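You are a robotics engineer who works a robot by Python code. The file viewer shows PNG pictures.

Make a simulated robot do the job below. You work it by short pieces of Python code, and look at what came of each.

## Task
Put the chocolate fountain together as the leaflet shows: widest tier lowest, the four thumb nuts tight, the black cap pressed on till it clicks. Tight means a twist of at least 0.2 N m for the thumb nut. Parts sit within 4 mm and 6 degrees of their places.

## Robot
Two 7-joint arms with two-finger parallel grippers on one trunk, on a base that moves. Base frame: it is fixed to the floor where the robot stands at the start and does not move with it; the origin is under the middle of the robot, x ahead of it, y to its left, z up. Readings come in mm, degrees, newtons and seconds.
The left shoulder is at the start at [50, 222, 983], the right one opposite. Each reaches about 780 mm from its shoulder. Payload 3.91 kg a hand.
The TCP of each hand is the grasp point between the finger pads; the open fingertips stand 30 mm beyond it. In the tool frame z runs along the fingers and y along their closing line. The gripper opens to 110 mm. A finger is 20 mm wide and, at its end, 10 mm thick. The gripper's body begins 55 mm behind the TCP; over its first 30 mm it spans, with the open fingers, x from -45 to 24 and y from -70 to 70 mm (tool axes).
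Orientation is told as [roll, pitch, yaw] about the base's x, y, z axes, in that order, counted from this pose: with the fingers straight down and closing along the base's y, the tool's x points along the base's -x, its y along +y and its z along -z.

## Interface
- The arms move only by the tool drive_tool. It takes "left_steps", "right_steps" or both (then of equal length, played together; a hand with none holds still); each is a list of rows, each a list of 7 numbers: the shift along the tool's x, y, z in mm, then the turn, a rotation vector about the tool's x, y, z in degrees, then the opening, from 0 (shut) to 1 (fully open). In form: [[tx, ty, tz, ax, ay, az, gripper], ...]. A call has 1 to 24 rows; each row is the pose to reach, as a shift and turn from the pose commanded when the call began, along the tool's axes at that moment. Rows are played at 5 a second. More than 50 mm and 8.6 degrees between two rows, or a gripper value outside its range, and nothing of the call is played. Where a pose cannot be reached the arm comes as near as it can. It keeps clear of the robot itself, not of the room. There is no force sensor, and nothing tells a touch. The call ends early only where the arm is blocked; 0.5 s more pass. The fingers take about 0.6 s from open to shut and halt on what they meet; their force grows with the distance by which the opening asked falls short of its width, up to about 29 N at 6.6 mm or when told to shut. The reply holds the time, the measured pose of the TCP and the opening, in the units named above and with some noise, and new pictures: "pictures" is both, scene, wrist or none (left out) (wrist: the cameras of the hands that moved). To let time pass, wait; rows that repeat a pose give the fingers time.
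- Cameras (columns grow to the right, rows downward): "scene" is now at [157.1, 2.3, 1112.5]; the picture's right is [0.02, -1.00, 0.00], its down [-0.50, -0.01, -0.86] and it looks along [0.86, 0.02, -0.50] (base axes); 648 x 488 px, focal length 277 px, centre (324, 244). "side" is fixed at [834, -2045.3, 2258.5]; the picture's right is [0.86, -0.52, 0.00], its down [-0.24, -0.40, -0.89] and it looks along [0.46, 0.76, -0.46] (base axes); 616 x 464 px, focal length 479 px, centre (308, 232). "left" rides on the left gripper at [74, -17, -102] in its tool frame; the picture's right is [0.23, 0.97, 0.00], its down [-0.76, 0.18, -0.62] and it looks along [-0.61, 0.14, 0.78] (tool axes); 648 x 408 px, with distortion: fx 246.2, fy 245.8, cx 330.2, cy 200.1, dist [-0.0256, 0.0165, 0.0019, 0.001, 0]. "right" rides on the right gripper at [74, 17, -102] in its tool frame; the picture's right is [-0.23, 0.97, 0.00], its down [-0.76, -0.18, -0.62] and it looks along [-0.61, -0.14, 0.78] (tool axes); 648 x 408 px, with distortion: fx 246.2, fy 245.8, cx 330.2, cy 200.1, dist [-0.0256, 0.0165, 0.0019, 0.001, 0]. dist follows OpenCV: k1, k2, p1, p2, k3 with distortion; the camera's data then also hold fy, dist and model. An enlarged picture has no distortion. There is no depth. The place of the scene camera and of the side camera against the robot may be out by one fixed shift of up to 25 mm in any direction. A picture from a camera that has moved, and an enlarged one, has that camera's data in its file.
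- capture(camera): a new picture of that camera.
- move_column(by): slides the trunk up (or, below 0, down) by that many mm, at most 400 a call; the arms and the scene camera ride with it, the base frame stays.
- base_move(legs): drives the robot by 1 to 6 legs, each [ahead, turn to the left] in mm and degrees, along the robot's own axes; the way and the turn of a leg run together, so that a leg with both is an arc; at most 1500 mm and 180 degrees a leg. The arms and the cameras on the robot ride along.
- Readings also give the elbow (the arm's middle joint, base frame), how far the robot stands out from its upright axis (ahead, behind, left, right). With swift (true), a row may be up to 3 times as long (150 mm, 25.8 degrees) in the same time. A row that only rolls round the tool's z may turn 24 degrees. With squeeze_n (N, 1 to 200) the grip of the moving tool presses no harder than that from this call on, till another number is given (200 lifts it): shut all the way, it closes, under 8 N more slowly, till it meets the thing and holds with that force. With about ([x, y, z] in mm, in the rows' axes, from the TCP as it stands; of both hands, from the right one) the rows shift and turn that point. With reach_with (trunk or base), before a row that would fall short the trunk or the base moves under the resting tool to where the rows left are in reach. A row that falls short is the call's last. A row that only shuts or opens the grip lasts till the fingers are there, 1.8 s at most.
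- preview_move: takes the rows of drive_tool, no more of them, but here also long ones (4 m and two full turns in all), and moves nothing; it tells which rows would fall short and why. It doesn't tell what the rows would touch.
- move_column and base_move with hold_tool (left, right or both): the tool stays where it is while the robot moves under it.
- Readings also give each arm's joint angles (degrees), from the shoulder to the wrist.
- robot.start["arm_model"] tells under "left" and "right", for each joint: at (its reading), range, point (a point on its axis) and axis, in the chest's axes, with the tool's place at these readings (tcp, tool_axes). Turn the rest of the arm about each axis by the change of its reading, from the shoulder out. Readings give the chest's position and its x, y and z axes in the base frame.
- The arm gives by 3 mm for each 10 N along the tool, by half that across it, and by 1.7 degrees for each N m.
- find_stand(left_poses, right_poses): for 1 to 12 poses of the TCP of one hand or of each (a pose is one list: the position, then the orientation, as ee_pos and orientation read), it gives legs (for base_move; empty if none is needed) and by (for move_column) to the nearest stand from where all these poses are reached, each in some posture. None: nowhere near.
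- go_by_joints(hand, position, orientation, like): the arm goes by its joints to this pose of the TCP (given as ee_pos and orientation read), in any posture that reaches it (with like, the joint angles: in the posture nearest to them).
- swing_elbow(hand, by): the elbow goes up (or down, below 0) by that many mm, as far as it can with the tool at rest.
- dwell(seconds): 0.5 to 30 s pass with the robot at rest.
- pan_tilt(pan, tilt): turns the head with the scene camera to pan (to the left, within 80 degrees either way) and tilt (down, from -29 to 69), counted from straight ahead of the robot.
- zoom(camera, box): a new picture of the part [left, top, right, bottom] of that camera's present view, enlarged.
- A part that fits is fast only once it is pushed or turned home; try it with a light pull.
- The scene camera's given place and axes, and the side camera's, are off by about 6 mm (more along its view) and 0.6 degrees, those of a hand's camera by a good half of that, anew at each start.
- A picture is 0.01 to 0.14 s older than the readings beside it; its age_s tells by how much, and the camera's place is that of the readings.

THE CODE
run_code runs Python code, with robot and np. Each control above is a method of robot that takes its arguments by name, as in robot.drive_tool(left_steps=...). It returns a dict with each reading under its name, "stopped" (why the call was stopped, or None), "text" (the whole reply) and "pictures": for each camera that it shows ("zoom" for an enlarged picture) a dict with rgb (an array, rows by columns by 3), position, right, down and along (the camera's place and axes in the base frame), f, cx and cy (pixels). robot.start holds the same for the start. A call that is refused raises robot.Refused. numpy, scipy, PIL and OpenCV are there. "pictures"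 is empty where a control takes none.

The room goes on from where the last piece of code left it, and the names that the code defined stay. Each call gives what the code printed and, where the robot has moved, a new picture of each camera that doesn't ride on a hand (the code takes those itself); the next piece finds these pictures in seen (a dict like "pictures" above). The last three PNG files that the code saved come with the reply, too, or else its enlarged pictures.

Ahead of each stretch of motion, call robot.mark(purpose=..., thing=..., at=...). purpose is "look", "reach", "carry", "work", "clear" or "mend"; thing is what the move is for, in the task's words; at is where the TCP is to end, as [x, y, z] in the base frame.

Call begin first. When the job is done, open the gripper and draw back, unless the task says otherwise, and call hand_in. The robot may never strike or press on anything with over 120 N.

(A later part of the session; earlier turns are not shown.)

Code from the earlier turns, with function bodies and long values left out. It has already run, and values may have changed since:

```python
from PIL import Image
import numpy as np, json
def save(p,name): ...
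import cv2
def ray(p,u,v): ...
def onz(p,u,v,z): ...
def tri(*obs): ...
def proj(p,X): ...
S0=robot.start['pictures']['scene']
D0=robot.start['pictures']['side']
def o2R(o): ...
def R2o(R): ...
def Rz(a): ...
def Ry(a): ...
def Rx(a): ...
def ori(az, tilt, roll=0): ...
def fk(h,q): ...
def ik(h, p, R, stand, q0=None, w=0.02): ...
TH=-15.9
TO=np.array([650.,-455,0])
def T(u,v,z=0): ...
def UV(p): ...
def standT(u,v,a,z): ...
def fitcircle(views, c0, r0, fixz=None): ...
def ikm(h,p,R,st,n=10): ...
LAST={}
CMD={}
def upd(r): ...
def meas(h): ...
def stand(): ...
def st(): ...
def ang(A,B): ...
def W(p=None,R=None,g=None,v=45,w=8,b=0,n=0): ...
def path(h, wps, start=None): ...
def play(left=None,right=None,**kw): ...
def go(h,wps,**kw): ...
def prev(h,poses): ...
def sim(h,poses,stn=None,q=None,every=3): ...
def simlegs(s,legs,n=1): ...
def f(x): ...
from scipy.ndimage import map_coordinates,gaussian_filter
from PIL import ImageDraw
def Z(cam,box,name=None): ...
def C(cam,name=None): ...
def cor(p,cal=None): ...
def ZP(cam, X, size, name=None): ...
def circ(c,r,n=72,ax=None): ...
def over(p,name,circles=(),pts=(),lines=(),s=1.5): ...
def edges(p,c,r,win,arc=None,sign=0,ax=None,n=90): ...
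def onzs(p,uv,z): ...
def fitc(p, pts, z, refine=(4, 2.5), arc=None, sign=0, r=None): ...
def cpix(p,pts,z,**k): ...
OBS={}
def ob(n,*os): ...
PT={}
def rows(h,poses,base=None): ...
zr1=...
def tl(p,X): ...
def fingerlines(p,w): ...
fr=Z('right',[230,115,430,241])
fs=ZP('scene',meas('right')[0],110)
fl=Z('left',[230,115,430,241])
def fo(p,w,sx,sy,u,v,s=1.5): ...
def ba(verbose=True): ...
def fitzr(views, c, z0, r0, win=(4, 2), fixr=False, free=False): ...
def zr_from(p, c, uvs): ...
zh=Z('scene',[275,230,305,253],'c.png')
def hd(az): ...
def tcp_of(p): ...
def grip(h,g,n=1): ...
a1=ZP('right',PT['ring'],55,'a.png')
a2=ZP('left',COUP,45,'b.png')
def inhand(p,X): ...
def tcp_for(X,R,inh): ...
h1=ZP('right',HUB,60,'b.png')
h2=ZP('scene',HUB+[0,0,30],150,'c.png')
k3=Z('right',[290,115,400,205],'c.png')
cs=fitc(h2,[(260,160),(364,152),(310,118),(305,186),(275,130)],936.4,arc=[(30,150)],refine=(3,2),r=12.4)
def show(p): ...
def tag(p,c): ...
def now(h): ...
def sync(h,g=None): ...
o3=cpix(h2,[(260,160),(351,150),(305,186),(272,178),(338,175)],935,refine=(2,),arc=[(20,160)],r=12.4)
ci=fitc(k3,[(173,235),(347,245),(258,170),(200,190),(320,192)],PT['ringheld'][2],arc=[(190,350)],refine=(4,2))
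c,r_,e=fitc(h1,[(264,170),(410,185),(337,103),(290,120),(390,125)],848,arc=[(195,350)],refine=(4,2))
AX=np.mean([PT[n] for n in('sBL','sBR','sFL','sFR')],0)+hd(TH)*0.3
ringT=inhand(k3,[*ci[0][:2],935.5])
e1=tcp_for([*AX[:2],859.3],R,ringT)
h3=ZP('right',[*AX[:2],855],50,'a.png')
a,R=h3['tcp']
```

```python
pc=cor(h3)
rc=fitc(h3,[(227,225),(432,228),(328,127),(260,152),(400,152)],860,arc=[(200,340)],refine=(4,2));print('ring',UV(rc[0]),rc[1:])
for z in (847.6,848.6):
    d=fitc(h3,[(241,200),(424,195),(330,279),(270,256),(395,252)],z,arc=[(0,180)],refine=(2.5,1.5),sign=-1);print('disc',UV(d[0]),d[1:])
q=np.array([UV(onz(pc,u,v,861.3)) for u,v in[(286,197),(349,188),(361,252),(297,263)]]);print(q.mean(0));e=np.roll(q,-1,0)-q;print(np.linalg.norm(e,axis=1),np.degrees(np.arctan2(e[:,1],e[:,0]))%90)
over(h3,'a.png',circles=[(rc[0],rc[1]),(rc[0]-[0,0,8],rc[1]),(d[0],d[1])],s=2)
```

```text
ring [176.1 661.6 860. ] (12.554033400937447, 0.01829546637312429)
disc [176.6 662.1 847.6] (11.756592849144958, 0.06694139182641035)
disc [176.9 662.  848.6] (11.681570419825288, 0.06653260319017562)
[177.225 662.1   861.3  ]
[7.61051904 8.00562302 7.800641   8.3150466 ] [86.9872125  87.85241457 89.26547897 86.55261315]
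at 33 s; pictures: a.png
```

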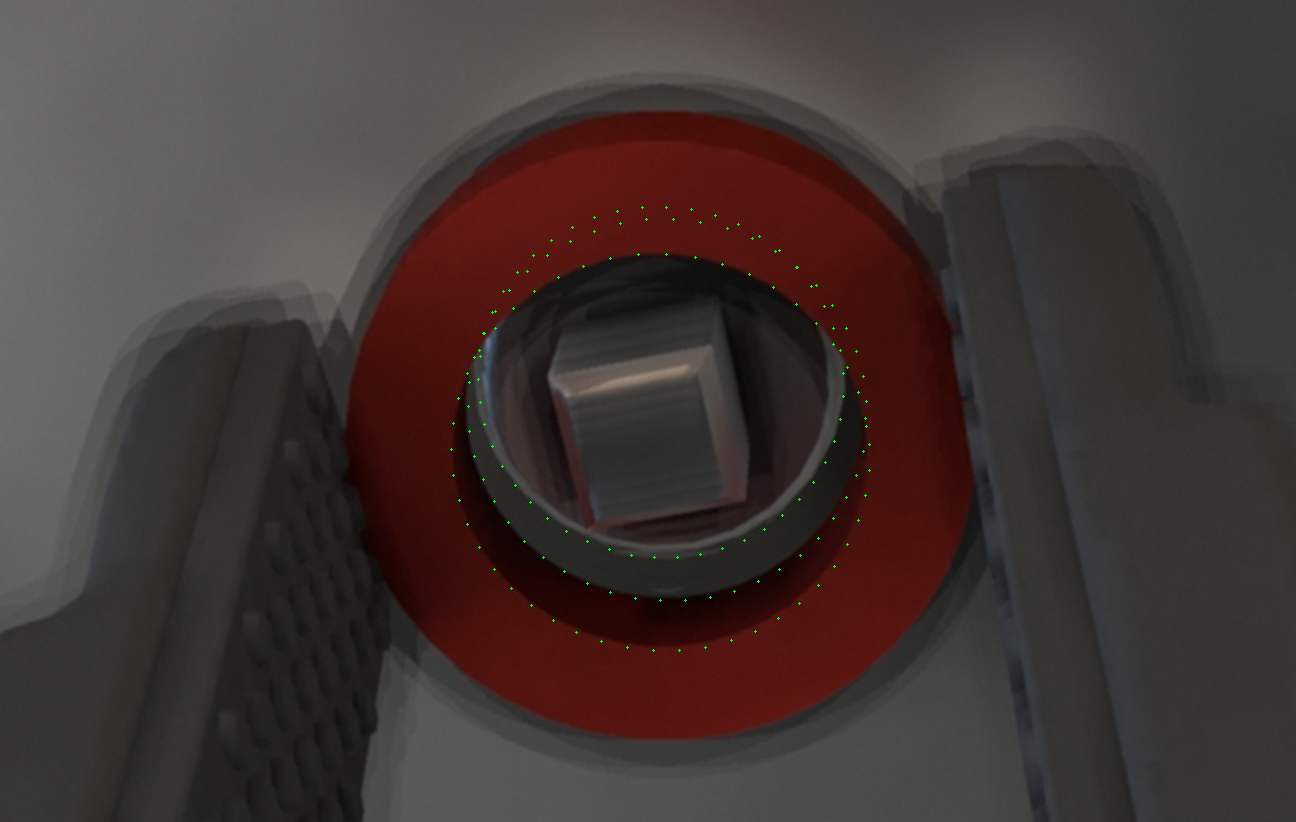

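```python
def dT(u,v,z=0): return Rz(TH)@np.array([u,v,z],float)
sync('right');p0=CMD['right'][0].copy()
robot.mark(purpose='carry',thing='red seal ring',at=(p0+dT(.6,.5,-12)).round().tolist())
r=go('right',[W(p0+dT(.6,.5,-2),n=1),W(p0+dT(.6,.5,-13),v=3.7)]);st()
h3=ZP('right',[*AX[:2],850],50,'a.png');h4=ZP('scene',[*AX[:2],850],60,'b.png')
a,R=h3['tcp'];print('ring at',UV(a+R@ringT),'dev',(a-CMD['right'][0]).round(2))
```

```text
left [976.6, 440.5, 992.8] uv [ 68.8 950.7] [0.2, 0.0, 174.3] w 25.6 q [51.2, 109.3, -44.9, 139.6, -76.1, 85.8, 45.6] elb [-174. 1104. 1195.] dev [-1.   1.   2.8] [-0.2  0.   0.2]
right [1000.4, 134.7, 872.3] uv [175.4 663.1] [0.3, 12.4, 164.3] w 37.2 q [103.5, -4.6, -115.7, 102.2, -94.6, 64.7, 106.6] elb [ 162.  410. 1194.] dev [2.9 0.3 0.7] [-0.5  0.1 -0. ]
t 34.3 base [644.5, 167.0, -16.6] chest [643.9, 165.3, 1132.9] head [0.0, 57.9]
ring at [177.7 662.5 848.6] dev [0.91 0.27 1.58]
at 34 s; pictures: scene, side, a.png, b.png
```

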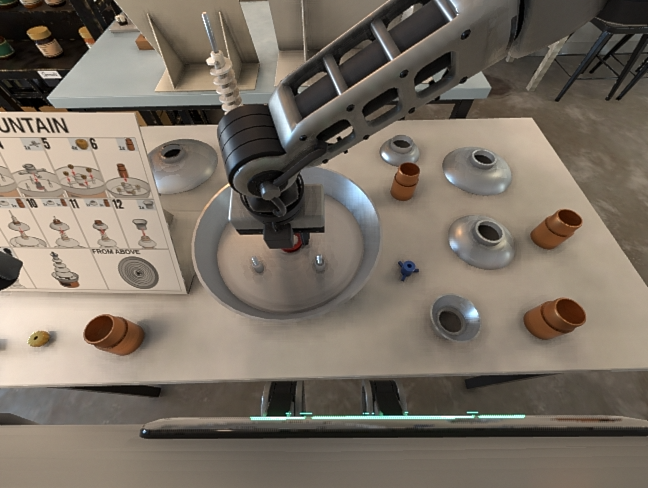

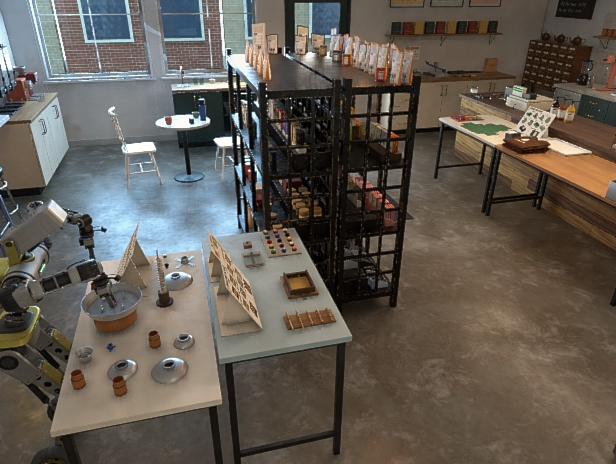

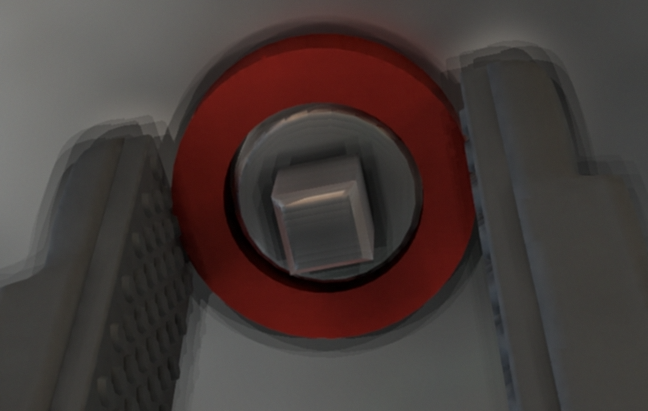

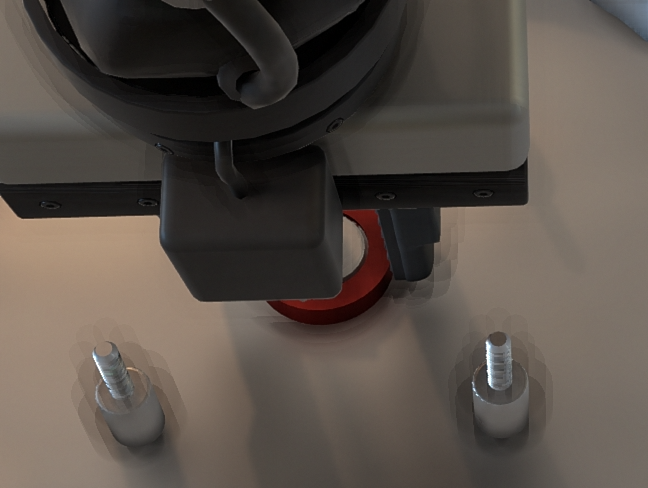

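```python
def topview(p,c,z,half,name,az=0,grid=5,px=700,gain=1.0):
    p=cor(p);s=2*half/px;g=(np.arange(px)-px/2+.5)*s
    A,B=np.meshgrid(-g,-g,indexing='ij');X=np.array([c[0],c[1],z])+np.c_[A.ravel(),B.ravel(),0*A.ravel()]@Rz(TH+az).T
    uv=proj(p,X).reshape(px,px,2).astype(np.float32)-.5
    im=Image.fromarray(np.clip(cv2.remap(p['rgb'],uv[...,0],uv[...,1],cv2.INTER_CUBIC)*float(gain),0,255).astype(np.uint8));d=ImageDraw.Draw(im)
    if grid:
      for k in np.arange(-np.floor(half/grid),np.floor(half/grid)+1):
        for j in np.arange(-np.floor(half/grid),np.floor(half/grid)+1):
            x,y=px/2+k*grid/s,px/2+j*grid/s;col=(255,0,255) if k==0 and j==0 else (0,255,255);d.line([x-3,y,x+3,y],fill=col);d.line([x,y-3,x,y+3],fill=col)
    im.save(name);return np.array(im)
def linefit(p,A,B,win=4,sign=0,n=25):
    # edge near the 3D segment A-B (same height); returns points on that plane
    p=cor(p);P=np.linspace(A,B,n);uv=proj(p,P);t=uv[-1]-uv[0];m=np.array([t[1],-t[0]])/np.linalg.norm(t);im=gaussian_filter(p['rgb'].astype(float).sum(2),1);s=np.arange(-win,win+.01,.25);out=[]
    for a in uv:
        q=a+s[:,None]*m;g=np.gradient(map_coordinates(im,[q[:,1]-.5,q[:,0]-.5],order=3));e=abs(g) if sign==0 else sign*g;out.append(a+s[np.argmax(e)]*m)
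    X=np.array([Rz(TH).T@(x-TO) for x in onzs(p,out,A[2])]);vx,vy,x0,y0=cv2.fitLine(X[:,:2].astype(np.float32),cv2.DIST_HUBER,0,.01,.01).ravel()
    return round(float((np.degrees(np.arctan2(vy,vx))+45)%90-45),2),round(float(x0),2),round(float(y0),2)
h5=ZP('right',[*AX[:2],858],25)
topview(h5,AX,860.3,14,'a.png',gain=2);topview(zh,AX,860.3,14,'b.png',gain=1.4)
print(UV(PT['sBL']-PT['sBR']+TO),UV(PT['sFL']-PT['sFR']+TO),UV(PT['sBL']-PT['sFL']+TO))
```

```text
[-0.  93.3 -0.4] [-0.4 92.7  0.5] [93.6  0.5 -1.3]
at 34 s; pictures: a.png, b.png
```

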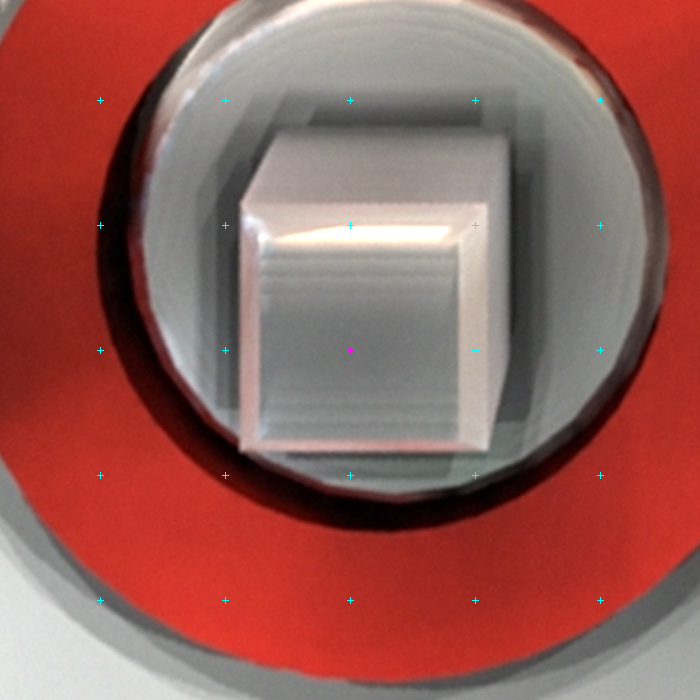

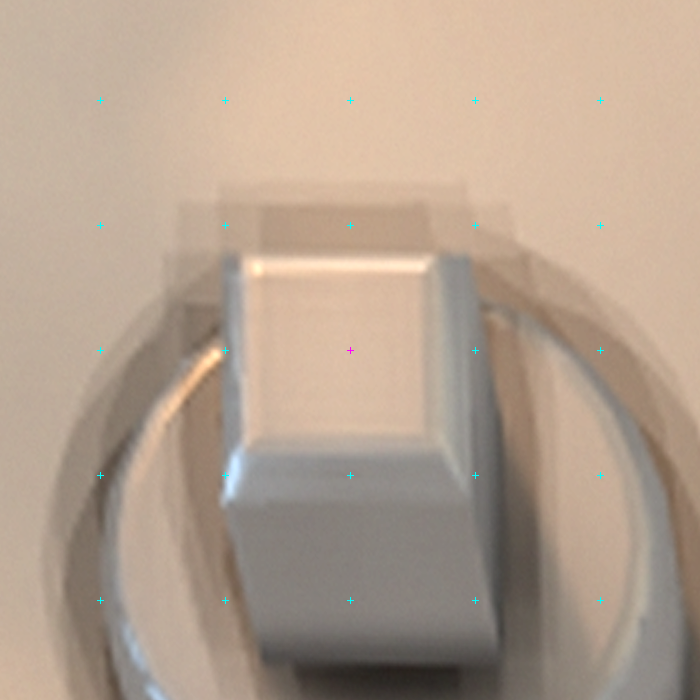

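```python
a2=tag(a2,'left')
c,r_,e=fitc(a2,[(204,205),(445,190),(325,301),(325,92)],763.5,arc=[(30,150),(240,300)],refine=(4,2));coupT=inhand(a2,c);print(coupT,r_)
topview(a2,c,763.5,16,'c.png',az=115.6,gain=2.5)
sync('left');p0=CMD['right'][0].copy()
robot.mark(purpose='clear',thing='red seal ring',at=T(130,300,1000).round().tolist())
play(right=[(p0+[0,0,1.5],CMD['right'][1],0.47)]*2)
pr=path('right',[W(p0+[0,0,30],v=15,b=.5),W(p0+[0,0,95],v=40,b=1),W(T(130,300,1000),ori(TH,10,180),0.47,v=45)])
Rc=ori(TH,0,180);e1=tcp_for([*AX[:2],935],Rc,coupT)
pl=path('left',[W(n=4),W(e1+dT(-15,45,20),Rc,v=32,b=1.5),W(e1,v=16)])
print(len(pr),len(pl));prev('right',pr);prev('left',pl)
robot.mark(purpose='carry',thing='coupling',at=e1.round().tolist())
r=play(left=pl,right=pr);st()
h1=ZP('left',[*AX[:2],880],80,'a.png');h2=ZP('scene',[*AX[:2],885],130,'b.png')
```

```text
[-1.63354012 -0.08926343 15.77216517] 13.824644346953734
12 16
every row is in reach
left hand would fall short: row 11, 12, 13, 14, 15, 16 (row 11: the arm would meet the other arm; short by 16.0 mm and 1.0 degrees; the last pose is in reach with the trunk moved by -200.0 mm; with reach_with the robot looks for a place from which the rows are in reach)
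left [1005.7, 129.7, 948.5] uv [181.9 659.8] [0.1, 0.0, 164.2] w 25.6 q [83.1, 29.9, -80.9, 116.4, -92.9, 97.6, 86.8] elb [ 143.  945. 1103.] dev [ 2.  -3.1 -2.3] [-0.1  0.   0.1]
right [856.7, -199.2, 1000.6] uv [128.7 302.6] [-0.1, 9.8, 164.4] w 51.8 q [131.6, 82.4, -118.8, 138.9, -85.2, 88.6, 54.4] elb [ -83.   80. 1163.] dev [-0.5  2.9  0.6] [0.1 0.2 0.3]
t 38.6 base [644.5, 167.0, -16.6] chest [644.1, 166.3, 1130.8] head [0.0, 57.9]
at 39 s; pictures: scene, side, c.png, a.png, b.png
```

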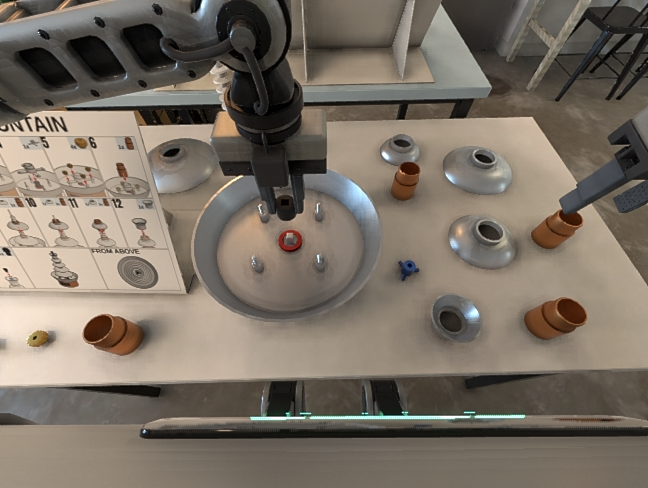

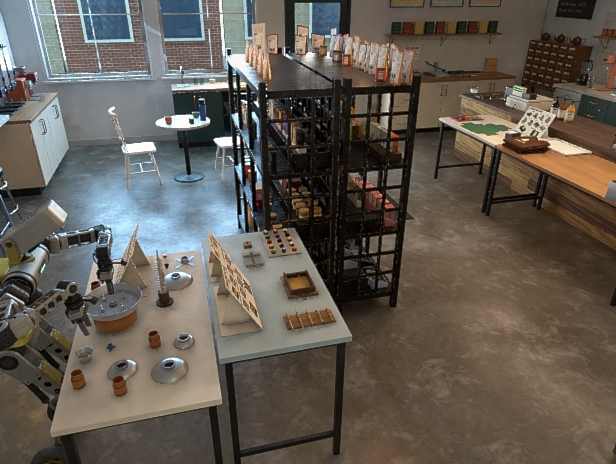

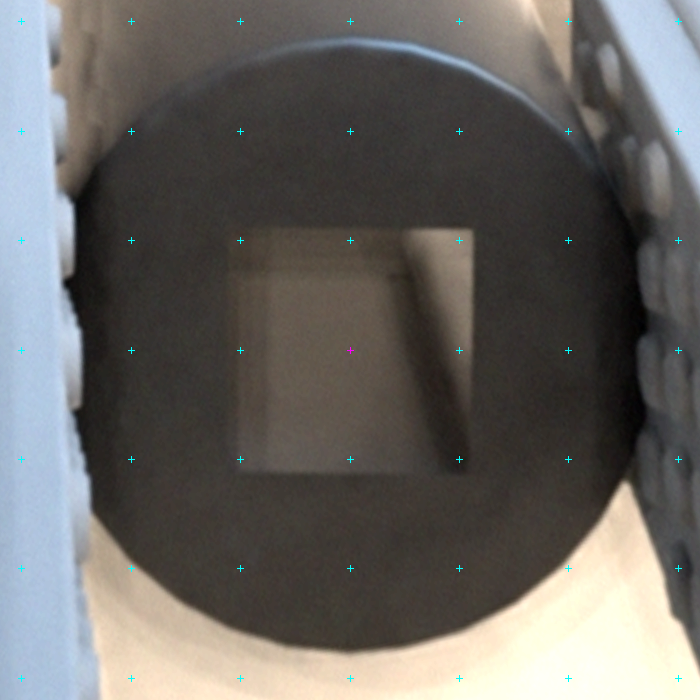

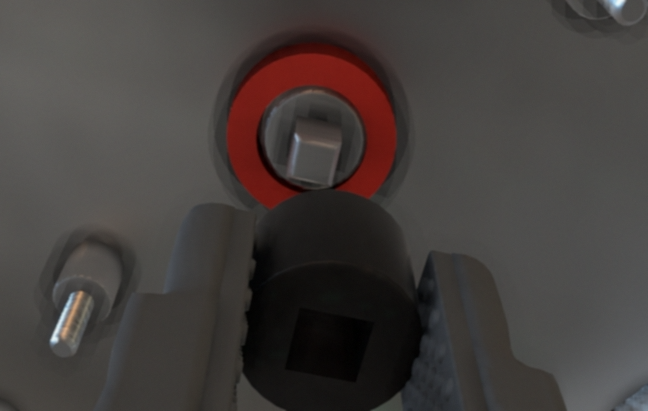

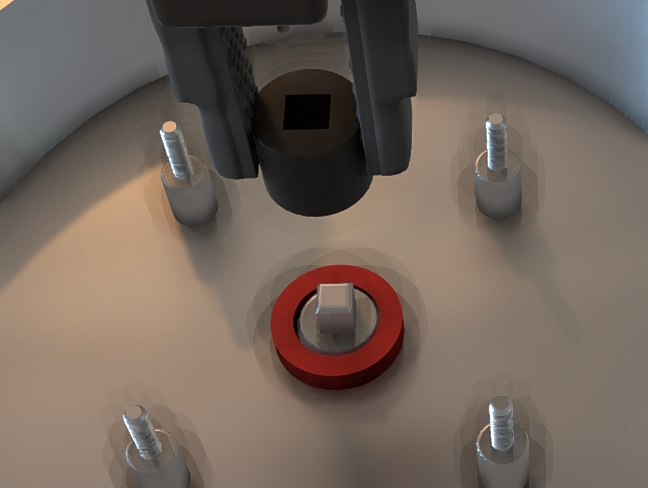

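```python
def quad(p,pts,z):
    pc=cor(p);X=onzs(pc,pts,z);c=X.mean(0);q=np.array([UV(x) for x in X]);e=np.roll(q,-1,0)-q
    print('  quad',UV(c),np.linalg.norm(e,axis=1)[:].round(1),((np.degrees(np.arctan2(e[:,1],e[:,0]))+45)%90-45).round(1));return (p,*proj(pc,c)[0])
def tric(*os):
    x,e=tri(*[(cor(p),u,v) for p,u,v in os]);print('  tri',UV(x),e);return x
a,R=h1['tcp'];print('coupling by grip',UV(a+R@coupT))
o1=quad(h1,[(299,308),(374,322),(358,381),(285,368)],933);o2=quad(h2,[(286,94),(331,94),(329,129),(283,129)],933);cX=tric(o1,o2)
o3=cpix(h1,[(227,145),(397,145),(312,55),(250,85),(375,85)],848.6,arc=[(150,30)],refine=(3,2));o4=cpix(h2,[(271,322),(404,320),(338,265),(335,375),(290,283)],848.6,arc=[(160,20)],refine=(3,2));rX=tric(o3,o4)
o5=quad(h1,[(296,146),(332,153),(328,185),(290,178)],861.3);o6=quad(h2,[(321,284),(350,284),(349,307),(320,307)],861.3);sX=tric(o5,o6)
ob('hub',o5,o6);ob('coupheld',o1,o2);ob('ringset',o3,o4);ob('sFL',(h1,62,350))
w=LAST['left_width'];fo(h1,w,1,-1,252,211,1);fo(h1,w,1,1,431,251,1)
ba(['hub','coupheld','ringset','sFL','fing'])
print(inhand(h1,PT['coupheld']))
```

```text
coupling by grip [180.8 662.5 934.3]
  quad [180.  662.3 933. ] [11.3 10.9 11.5 10.9] [0.  1.1 0.  0. ]
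  quad [182.6 660.8 933. ] [11.  10.9 11.  11. ] [-2.1  0.  -1.6  0. ]
  tri [181.1 661.5 934.5] [1.0, 1.0]
  circle [178.  665.2 848.6] r 19.03 err 0.02 px 311.6 141.6
  circle [177.  663.1 848.6] r 18.89 err 0.04 px 336.5 319.2
  tri [177.6 664.2 847.2] [0.9, 0.9]
  quad [177.6 665.1 861.3] [7.8 7.1 8.3 7.3] [0.7 5.6 2.1 1.6]
  quad [176.7 662.1 861.3] [8.2 7.7 8.1 7.7] [-2.1  0.  -2.1  0.7]
  tri [177.4 663.6 859.9] [1.4, 1.4]
sFL [130.9 710.9 878.7] sc:0.7 si:1.0 sc:0.6 le:0.4
hub [177.4 664.1 860.3] sc:0.9 si:0.5 sc:1.2 sc:0.6 le:0.6 sc:0.7
coupheld [181.  662.2 934.7] le:0.1 sc:0.3
ringset [177.5 664.8 847.3] le:0.1 sc:0.3
fing  ri:0.1 ri:0.1 ri:0.2 le:0.3 le:0.3 le:0.1 sc:0.6 sc:0.6 sc:0.3 ri:0.1 ri:0.2 le:0.6 le:0.1
{'scene': [-4.32, -1.1, -10.73, -0.47, -0.13, 0.7], 'side': [-2.05, 0.94, -3.03, 0.15, 0.0, -0.26], 'left': [-0.91, -0.5, 6.89, 0.15, 0.07, 0.46], 'right': [1.16, -0.26, -5.44, 0.23, -0.31, -0.59], 'shift': [-3.0, 16.36, 0.02], 'fin': [9.69, 1.06, 30.01]}
[-1.50292729  0.22260799 15.38387821]
at 39 s; pictures: none, as the robot has not moved
```

```python
coupT=inhand(h1,PT['coupheld'])
sync('left');p0=CMD['left'][0].copy()
robot.mark(purpose='carry',thing='coupling',at=(p0+dT(-3.5,2.3,-45)).round().tolist())
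r=go('left',[W(p0+dT(-3.5,2.3,-33),v=17,b=.5),W(p0+dT(-3.5,2.3,-45),v=6)]);st()
h1=ZP('left',[*AX[:2],868],65,'a.png');h2=ZP('scene',[*AX[:2],865],60,'b.png');h6=ZP('side',[*AX[:2],865],60,'c.png')
a,R=h1['tcp'];print('coupling by grip',UV(a+R@coupT),'dev',(a-CMD['left'][0]).round(2))
```

```text
left [1002.0, 133.4, 904.8] uv [177.3 662.3] [0.1, 0.0, 164.2] w 25.6 q [78.3, 30.9, -84.9, 117.4, -99.4, 93.7, 86.7] elb [ 142.  948. 1079.] dev [-2.2 -1.9 -0.3] [-0.  -0.   0.1]
right [856.8, -199.2, 1000.4] uv [128.8 302.7] [-0.1, 9.8, 164.4] w 51.8 q [131.6, 82.4, -118.8, 138.9, -85.2, 88.6, 54.4] elb [ -83.   80. 1163.] dev [-0.4  2.9  0.4] [0.1 0.2 0.3]
t 39.7 base [644.5, 167.0, -16.6] chest [644.2, 166.1, 1130.8] head [0.0, 57.9]
coupling by grip [177.5 662.6 890. ] dev [-0.49 -1.87  0.34]
at 40 s; pictures: scene, side, a.png, b.png, c.png
```

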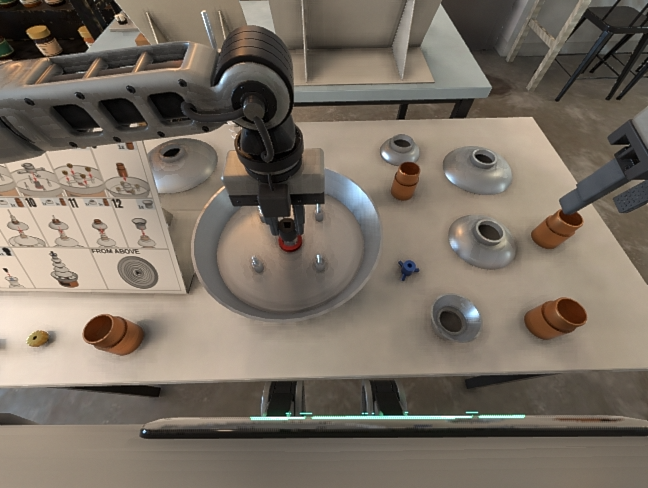

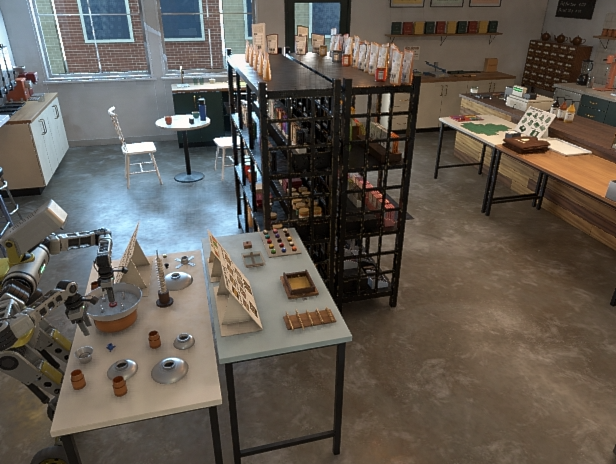

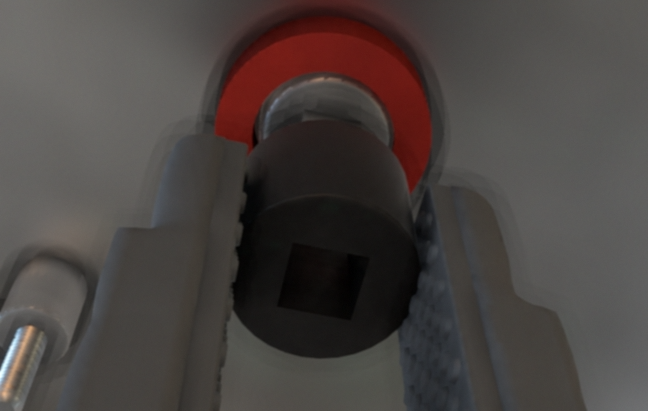

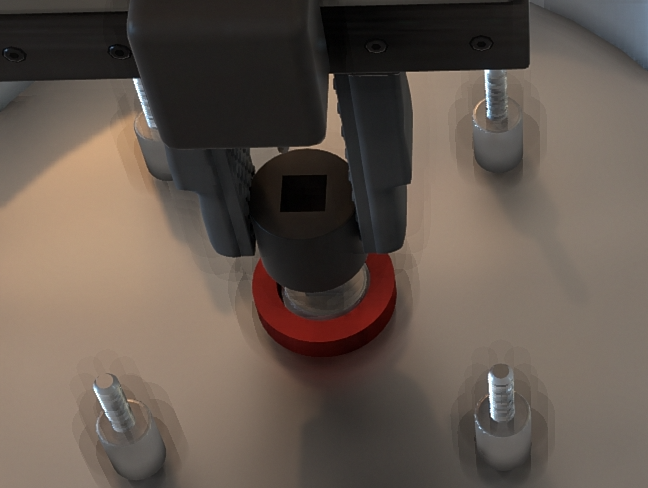

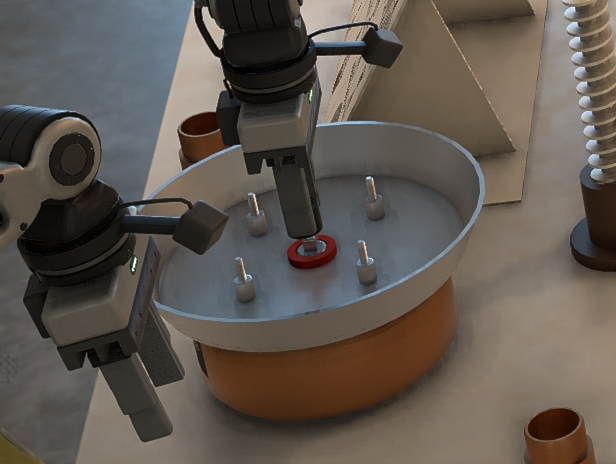

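```python
o1=quad(h1,[(293,243),(369,257),(351,319),(277,305)],890);o2=quad(h2,[(282,175),(327,175),(326,211),(280,211)],890);cX=tric(o1,o2)
o3=cpix(h1,[(216,125),(432,140),(325,27),(250,57),(400,60)],848,arc=[(185,10)],refine=(3,2));o4=cpix(h2,[(253,285),(396,283),(325,342),(275,325),(375,325)],848,arc=[(0,180)],refine=(3,2));rX=tric(o3,o4)
o3=cpix(h1,[(255,135),(394,135),(325,72),(275,92),(375,92)],848,arc=[(190,350)],refine=(3,2))
over(h1,'a.png',circles=[(rX,19),(rX,12.5),(cX,14),(cX-[0,0,23.3],14)]);over(h2,'b.png',circles=[(rX,19),(rX,12.5),(cX,14),(cX-[0,0,23.3],14)])
```

```text
quad [177.5 662.7 890. ] [10.7 10.9 11.1 10.6] [ 1.1  1.1 -0.5 -1.1]
  quad [175.8 664.4 890. ] [11.1 10.8 11.1 10.8] [-1.5  0.5 -1.5  0.5]
  tri [176.7 663.6 889.1] [1.0, 1.0]
  circle [179.4 662.8 848. ] r 19.08 err 0.02 px 323.0 141.4
  circle [177.2 664.4 848. ] r 18.94 err 0.02 px 323.4 280.7
  tri [178.4 663.6 846.4] [1.0, 1.0]
  circle [179.4 662.8 848. ] r 12.5 err 0.02 px 323.1 141.2
at 40 s; pictures: a.png, b.png
```

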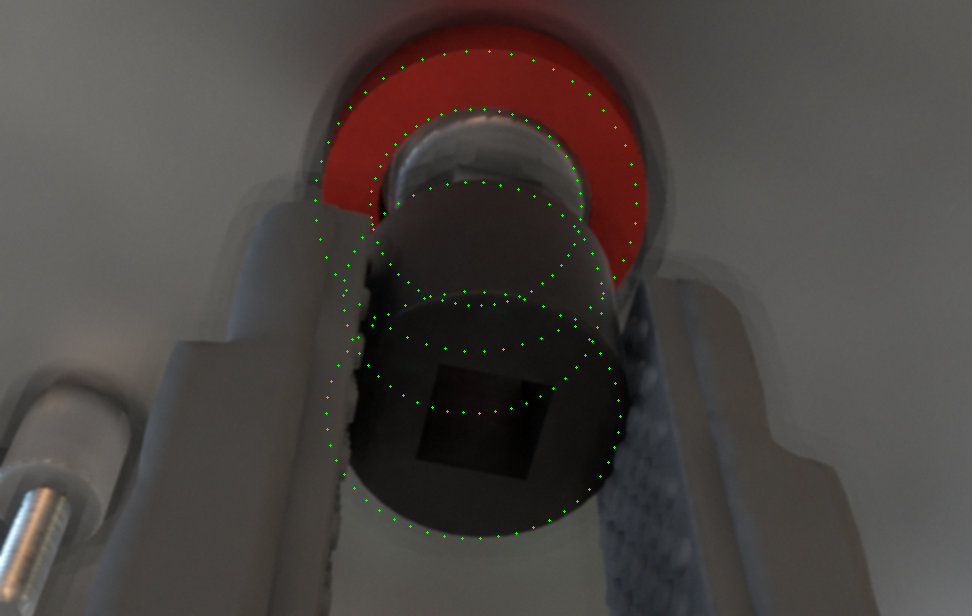

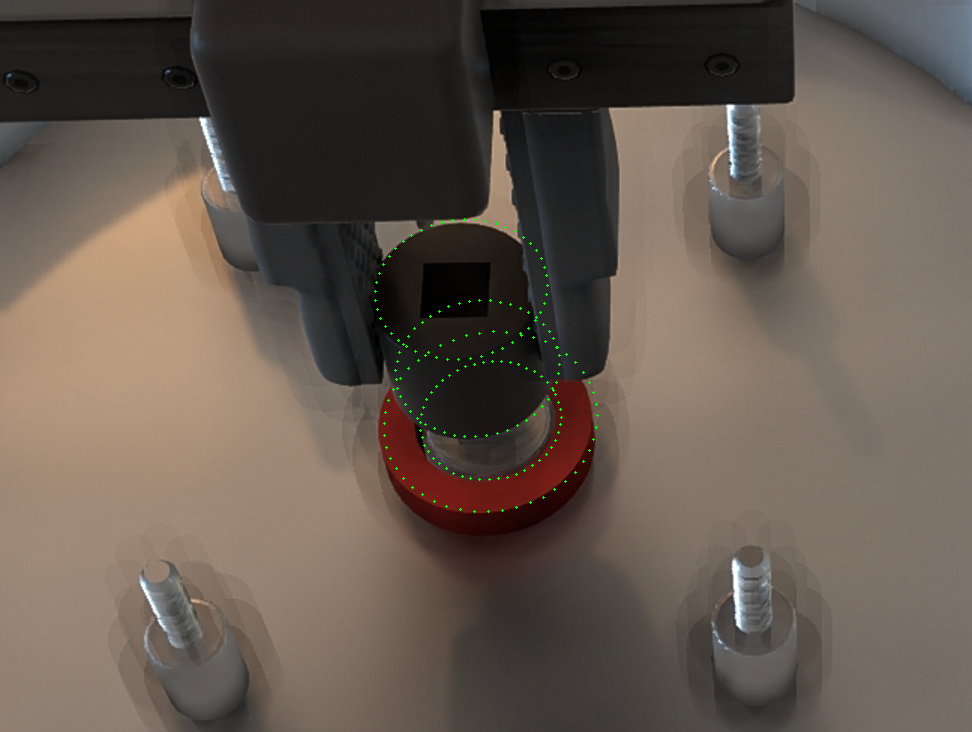

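```python
sync('left');p0=CMD['left'][0].copy()
robot.mark(purpose='work',thing='coupling',at=(p0+dT(1.4,-.4,-20)).round().tolist())
r=go('left',[W(p0+dT(1.4,-.4,-3),n=1),W(p0+dT(1.4,-.4,-21.5),v=3.7)]);st()
h1=ZP('left',[*AX[:2],858],65,'a.png');h2=ZP('scene',[*AX[:2],860],60,'b.png');h6=ZP('side',[*AX[:2],865],60,'c.png')
a,R=h1['tcp'];print('coupling by grip',UV(a+R@coupT),'dev',(a-CMD['left'][0]).round(2))
```

```text
left [1003.2, 134.0, 887.6] uv [178.3 663.2] [0.1, 0.0, 164.2] w 25.6 q [76.4, 30.8, -86.4, 116.2, -102.0, 92.0, 85.7] elb [ 138.  946. 1071.] dev [-1.8  1.4  3.7] [-0.1  0.  -0. ]
right [856.4, -199.0, 1000.8] uv [128.4 302.8] [-0.1, 9.9, 164.4] w 51.8 q [131.6, 82.4, -118.8, 138.9, -85.2, 88.6, 54.4] elb [ -83.   80. 1163.] dev [-0.8  3.1  0.8] [0.1 0.1 0.3]
t 41.1 base [644.5, 167.1, -16.6] chest [643.6, 166.3, 1131.0] head [0.0, 57.9]
coupling by grip [177.3 662.3 870.8] dev [-1.46  0.56  2.28]
at 41 s; pictures: scene, side, a.png, b.png, c.png
```

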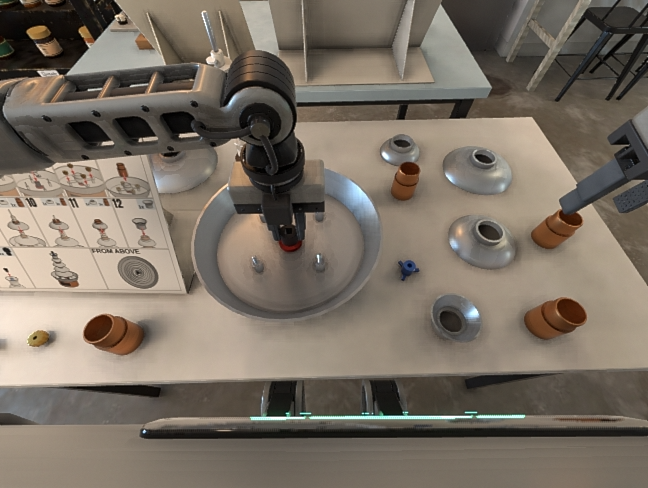

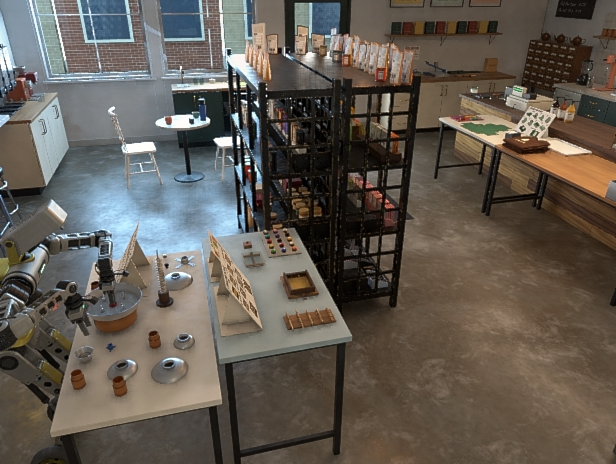

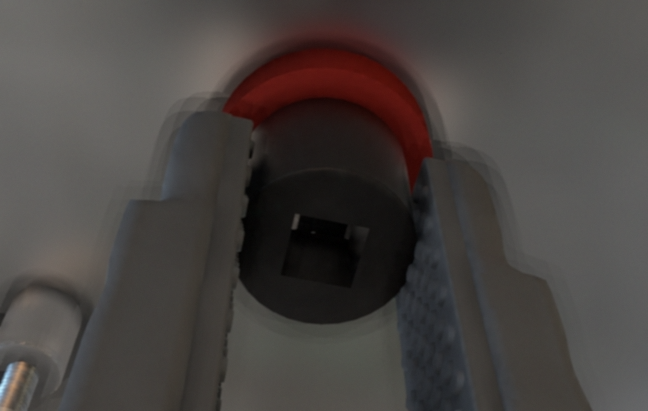

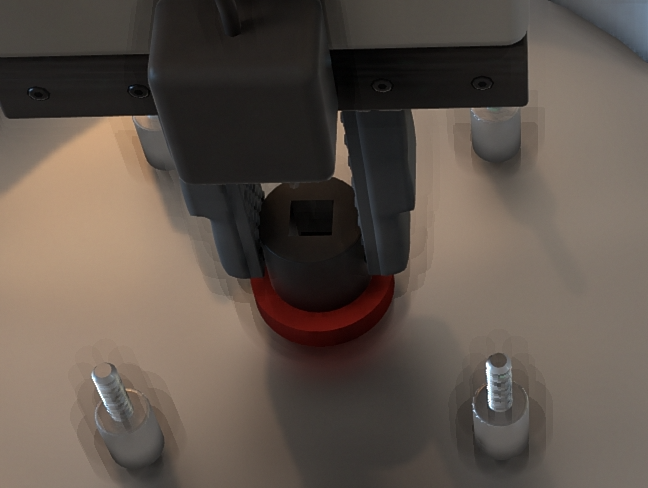

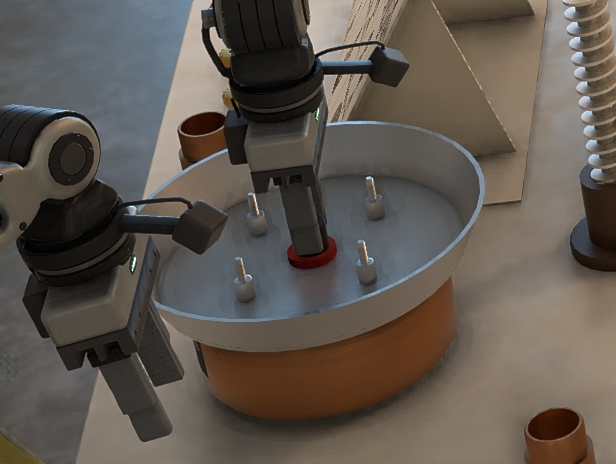

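```python
p0=CMD['left'][0].copy();e1=T(130,900,1080)
robot.mark(purpose='clear',thing='coupling',at=e1.round().tolist())
play(left=[(p0+[0,0,2],CMD['left'][1],0.4)]*2)
r=go('left',[W(p0+[0,0,32],v=15,b=.5),W(p0+[0,0,110],v=40,b=1),W(e1,ori(TH-10,15,180),0.6,v=45)]);st()
h2=ZP('scene',[*AX[:2],860],40,'a.png');h6=ZP('side',[*AX[:2],865],60,'b.png')
D=C('side');Z('side',[0,140,330,330],'c.png')
```

```text
left [1022.5, 378.4, 1079.1] uv [129.9 903.6] [0.2, 14.9, 154.2] w 66.0 q [94.8, 87.9, -61.7, 135.4, -75.2, 101.2, 40.6] elb [ -91. 1113. 1142.] dev [ 0.9  3.4 -0.9] [-0.1  0.2  0. ]
right [856.8, -199.5, 1000.2] uv [128.9 302.4] [-0.2, 9.8, 164.4] w 51.8 q [131.4, 82.5, -119.0, 139.0, -85.6, 88.4, 54.4] elb [ -84.   80. 1162.] dev [-0.4  2.6  0.2] [0.2 0.1 0.3]
t 44.3 base [644.5, 167.0, -16.7] chest [644.0, 164.5, 1132.8] head [0.0, 57.9]
at 44 s; pictures: scene, side, a.png, b.png, c.png
```

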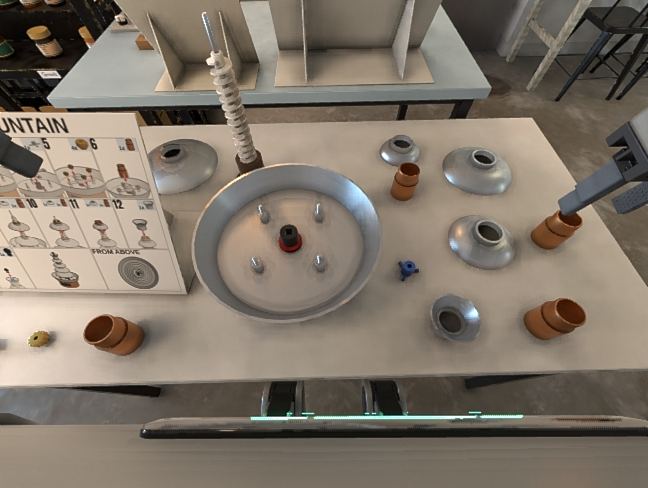

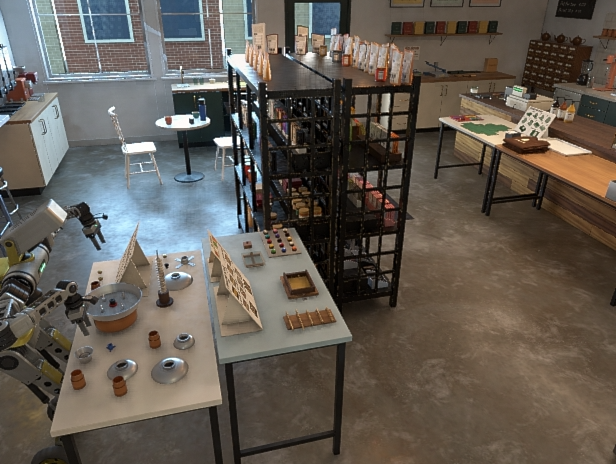

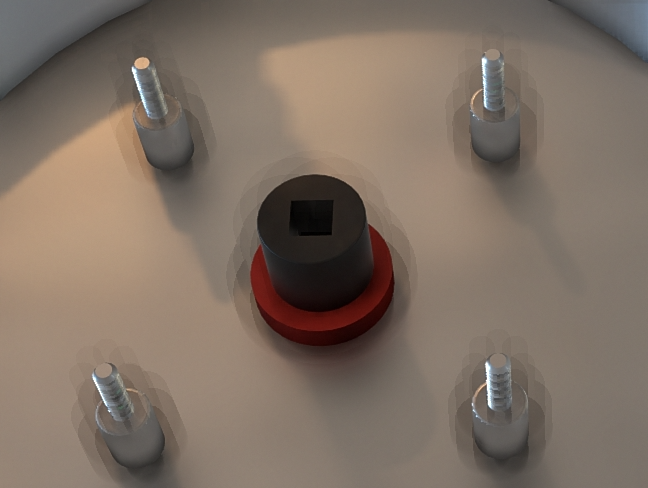

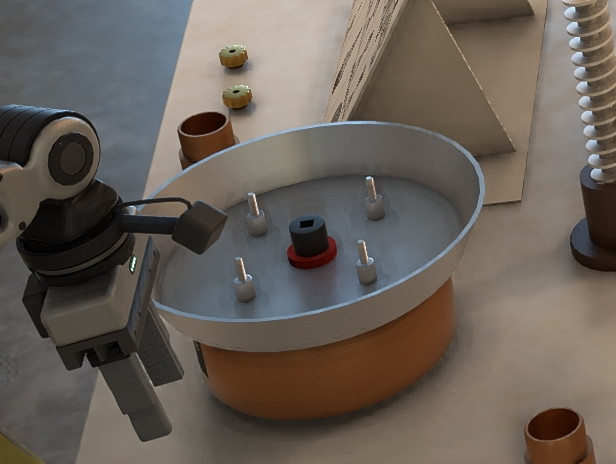

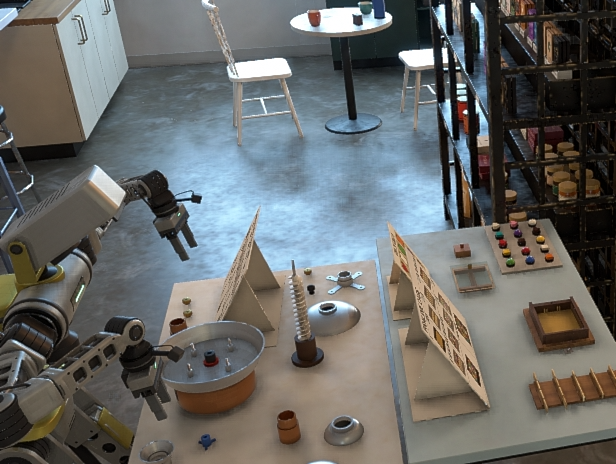

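```python
rc=fitc(h2,[(251,272),(394,272),(322,331),(272,313),(372,313)],848,arc=[(0,180)],refine=(3,2));print(UV(rc[0]),rc[1:])
fitzr([(h2,[(170,10)],0)],rc[0],871,14,win=(5,2));fitzr([(h2,[(30,150)],0)],rc[0],848,14,win=(5,2))
d=cor(D)
for n,(u,v,z) in dict(chair1=(127,187,0),chair2=(162,183,0),cafe=(188,181,0),cab=(42,193,0),cab2=(68,150,0),stool1=(5,253,0),stool2=(19,240,0),stool3=(24,222,0),t2corner=(202,243,740),t2corner2=(295,228,740),shelf1=(267,300,0),shelftop1=(264,86,1900),shelftop2=(228,57,1900),shelftop3=(422,83,1900),shelffoot=(394,306,0),shelffoot2=(339,310,0)).items(): print(n,UV(onz(d,u,v,z)).round())
print('shelf tri',UV(tri((cor(D0),344,84),(cor(S0),232,0))[0]))
print(LAST['stands out'])
Rr=C('right','a.png');Ll=C('left','b.png')
```

```text
[177.2 664.2 848. ] (18.955415858977577, 0.01870670539976871)
  z 871.93 r 14.00 off [-0. -0.] err 0.08 71
  z 848.53 r 13.52 off [-0. -0.] err 0.04 39
chair1 [-132. 4511.    0.]
chair2 [ 290. 4543.    0.]
cafe [ 614. 4533.    0.]
cab [-1114.  4563.     0.]
cab2 [-1100.  6314.     0.]
stool1 [-1134.  3057.     0.]
stool2 [-1073.  3309.     0.]
stool3 [-1126.  3741.     0.]
t2corner [ 650. 1396.  740.]
t2corner2 [1297. 1456.  740.]
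shelf1 [1114. 1686.    0.]
shelftop1 [ 942.  472. 1900.]
shelftop2 [ 902. 1364. 1900.]
shelftop3 [1587.  383. 1900.]
shelffoot [2072. 1352.    0.]
shelffoot2 [1634. 1412.    0.]
shelf tri [1722.7 1730.1 1642.5]
[389.0, 293.0, 582.0, 579.0]
at 44 s; pictures: a.png, b.png
```

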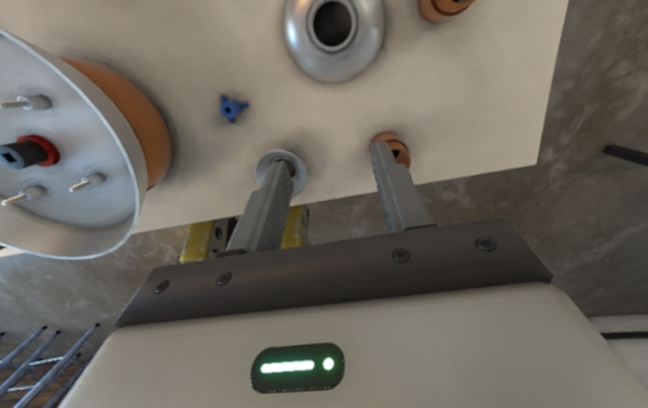

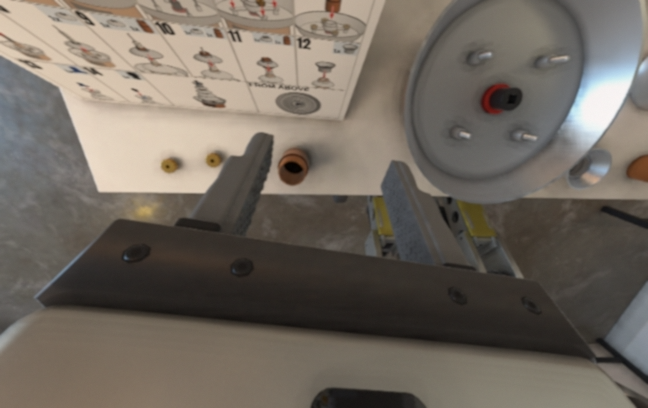

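```python
def baseuv(): 
    x,y,a=LAST['robot x, y, heading'];return np.array([*UV([x,y,0])[:2],a-TH])
def arc(r,a): return [float(abs(np.radians(a))*r),float(a)]
b=baseuv();print(b)
legs=[[-110,0],arc(-90,90-b[2]),[790,0],arc(400,-90),[255,0],arc(110,-90)]
for x,y,a in simlegs(b,legs,3): print(round(x),round(y),round(a))
robot.mark(purpose='reach',thing='spider and thumb nut behind the leaflet',at=T(690,1270,1170).round().tolist())
upd(robot.move_column(by=90))
r=upd(robot.base_move(legs=legs));sync('left');sync('right');st();print(baseuv())
```

```text
[-175.7  596.7   -0.8]
-212 597 -1
-249 598 -1
-286 598 -1
-331 587 29
-365 554 60
-377 508 90
-377 772 90
-377 1035 90
-377 1298 90
-323 1498 60
-177 1645 30
23 1698 0
108 1698 0
193 1698 0
278 1698 0
333 1684 -30
373 1643 -60
388 1588 -90
STOPPED stopped in leg 6: the robot was blocked (the scanner: something stands in the base's way); the commanded pose is now the measured one
left [1771.5, 645.6, 1168.7] uv [ 777.1 1365.7] [0.1, 15.1, 78.2] w 66.0 q [99.2, 88.2, -66.6, 135.6, -75.5, 100.6, 40.1] elb [ 925. 1632. 1238.] dev [-1.   0.1  0. ] [-0.1  0.   0.1]
right [1170.9, 664.0, 1090.5] uv [ 194.4 1218.9] [0.0, 10.0, 87.9] w 51.8 q [130.0, 82.7, -117.9, 139.3, -86.2, 88.4, 55.1] elb [ -76. 1369. 1252.] dev [-0.6 -0.8  0.8] [ 0.   0.2 -0.1]
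t 67.4 base [1472.6, 958.0, -92.6] chest [1472.2, 959.3, 1224.7] head [0.0, 57.9]
[ 404.  1584.3  -76.7]
at 67 s; pictures: scene, side
```

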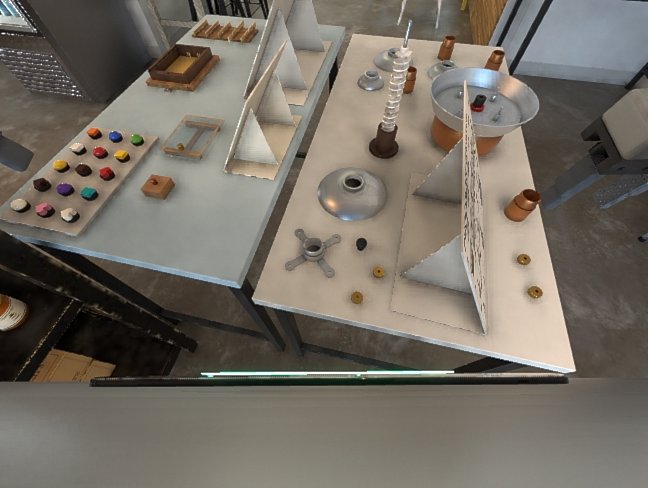

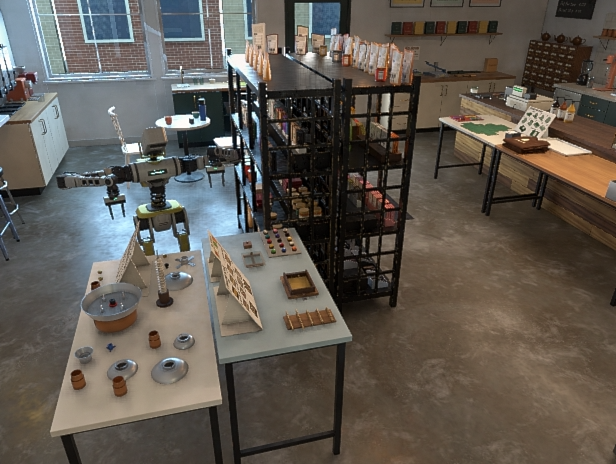

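```python
print(r['text'])
SB=C('scene');Z('side',[130,110,290,230],'a.png');Ll=C('left','b.png');zB=Z('scene',[270,160,430,320],'c.png')
for n,(u,v,z) in dict(shelffoot=(195,350,0),t2corner=(240,283,740),t1corner=(253,299,740),t1FL=(575,371,740),t2leg=(282,352,0),t1leg=(301,357,0)).items(): print(n,UV(onz(cor(SB),u,v,z)).round())
```

```text
time: 67.4
left_ee_pos: [1771.5, 645.6, 1168.7]
left_orientation: [0.1, 15.1, 78.2]
left_width: 66.0
left_joint angles: [99.2, 88.2, -66.6, 135.6, -75.5, 100.6, 40.1]
left_elbow: [1986.6, 861.1, 1237.5]
right_ee_pos: [1170.9, 664.0, 1090.5]
right_orientation: [0.0, 10.0, 87.9]
right_width: 51.8
right_joint angles: [130.0, 82.7, -117.9, 139.3, -86.2, 88.4, 55.1]
right_elbow: [952.2, 882.7, 1252.0]
trunk travel left (down, up): [-467.0, 16.0]
robot x, y, heading: [1472.6, 958.0, -92.6]
stands out: [388.0, 293.0, 582.0, 579.0]
chest position: [1472.2, 959.3, 1224.7]
chest axes: [[-0.0437, -0.999, 0.0], [0.999, -0.0437, 0.0], [0.0, 0.0, 1.0]]
head pan, tilt: [0.0, 57.9]
stopped in leg 6: the robot was blocked (the scanner: something stands in the base's way); the commanded pose is now the measured one
shelffoot [1063. 1374.    0.]
t2corner [ 673. 1282.  740.]
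t1corner [ 631. 1311.  740.]
t1FL [ -12. 1312.  740.]
t2leg [ 677. 1295.    0.]
t1leg [ 588. 1296.    0.]
at 67 s; pictures: a.png, b.png, c.png
```

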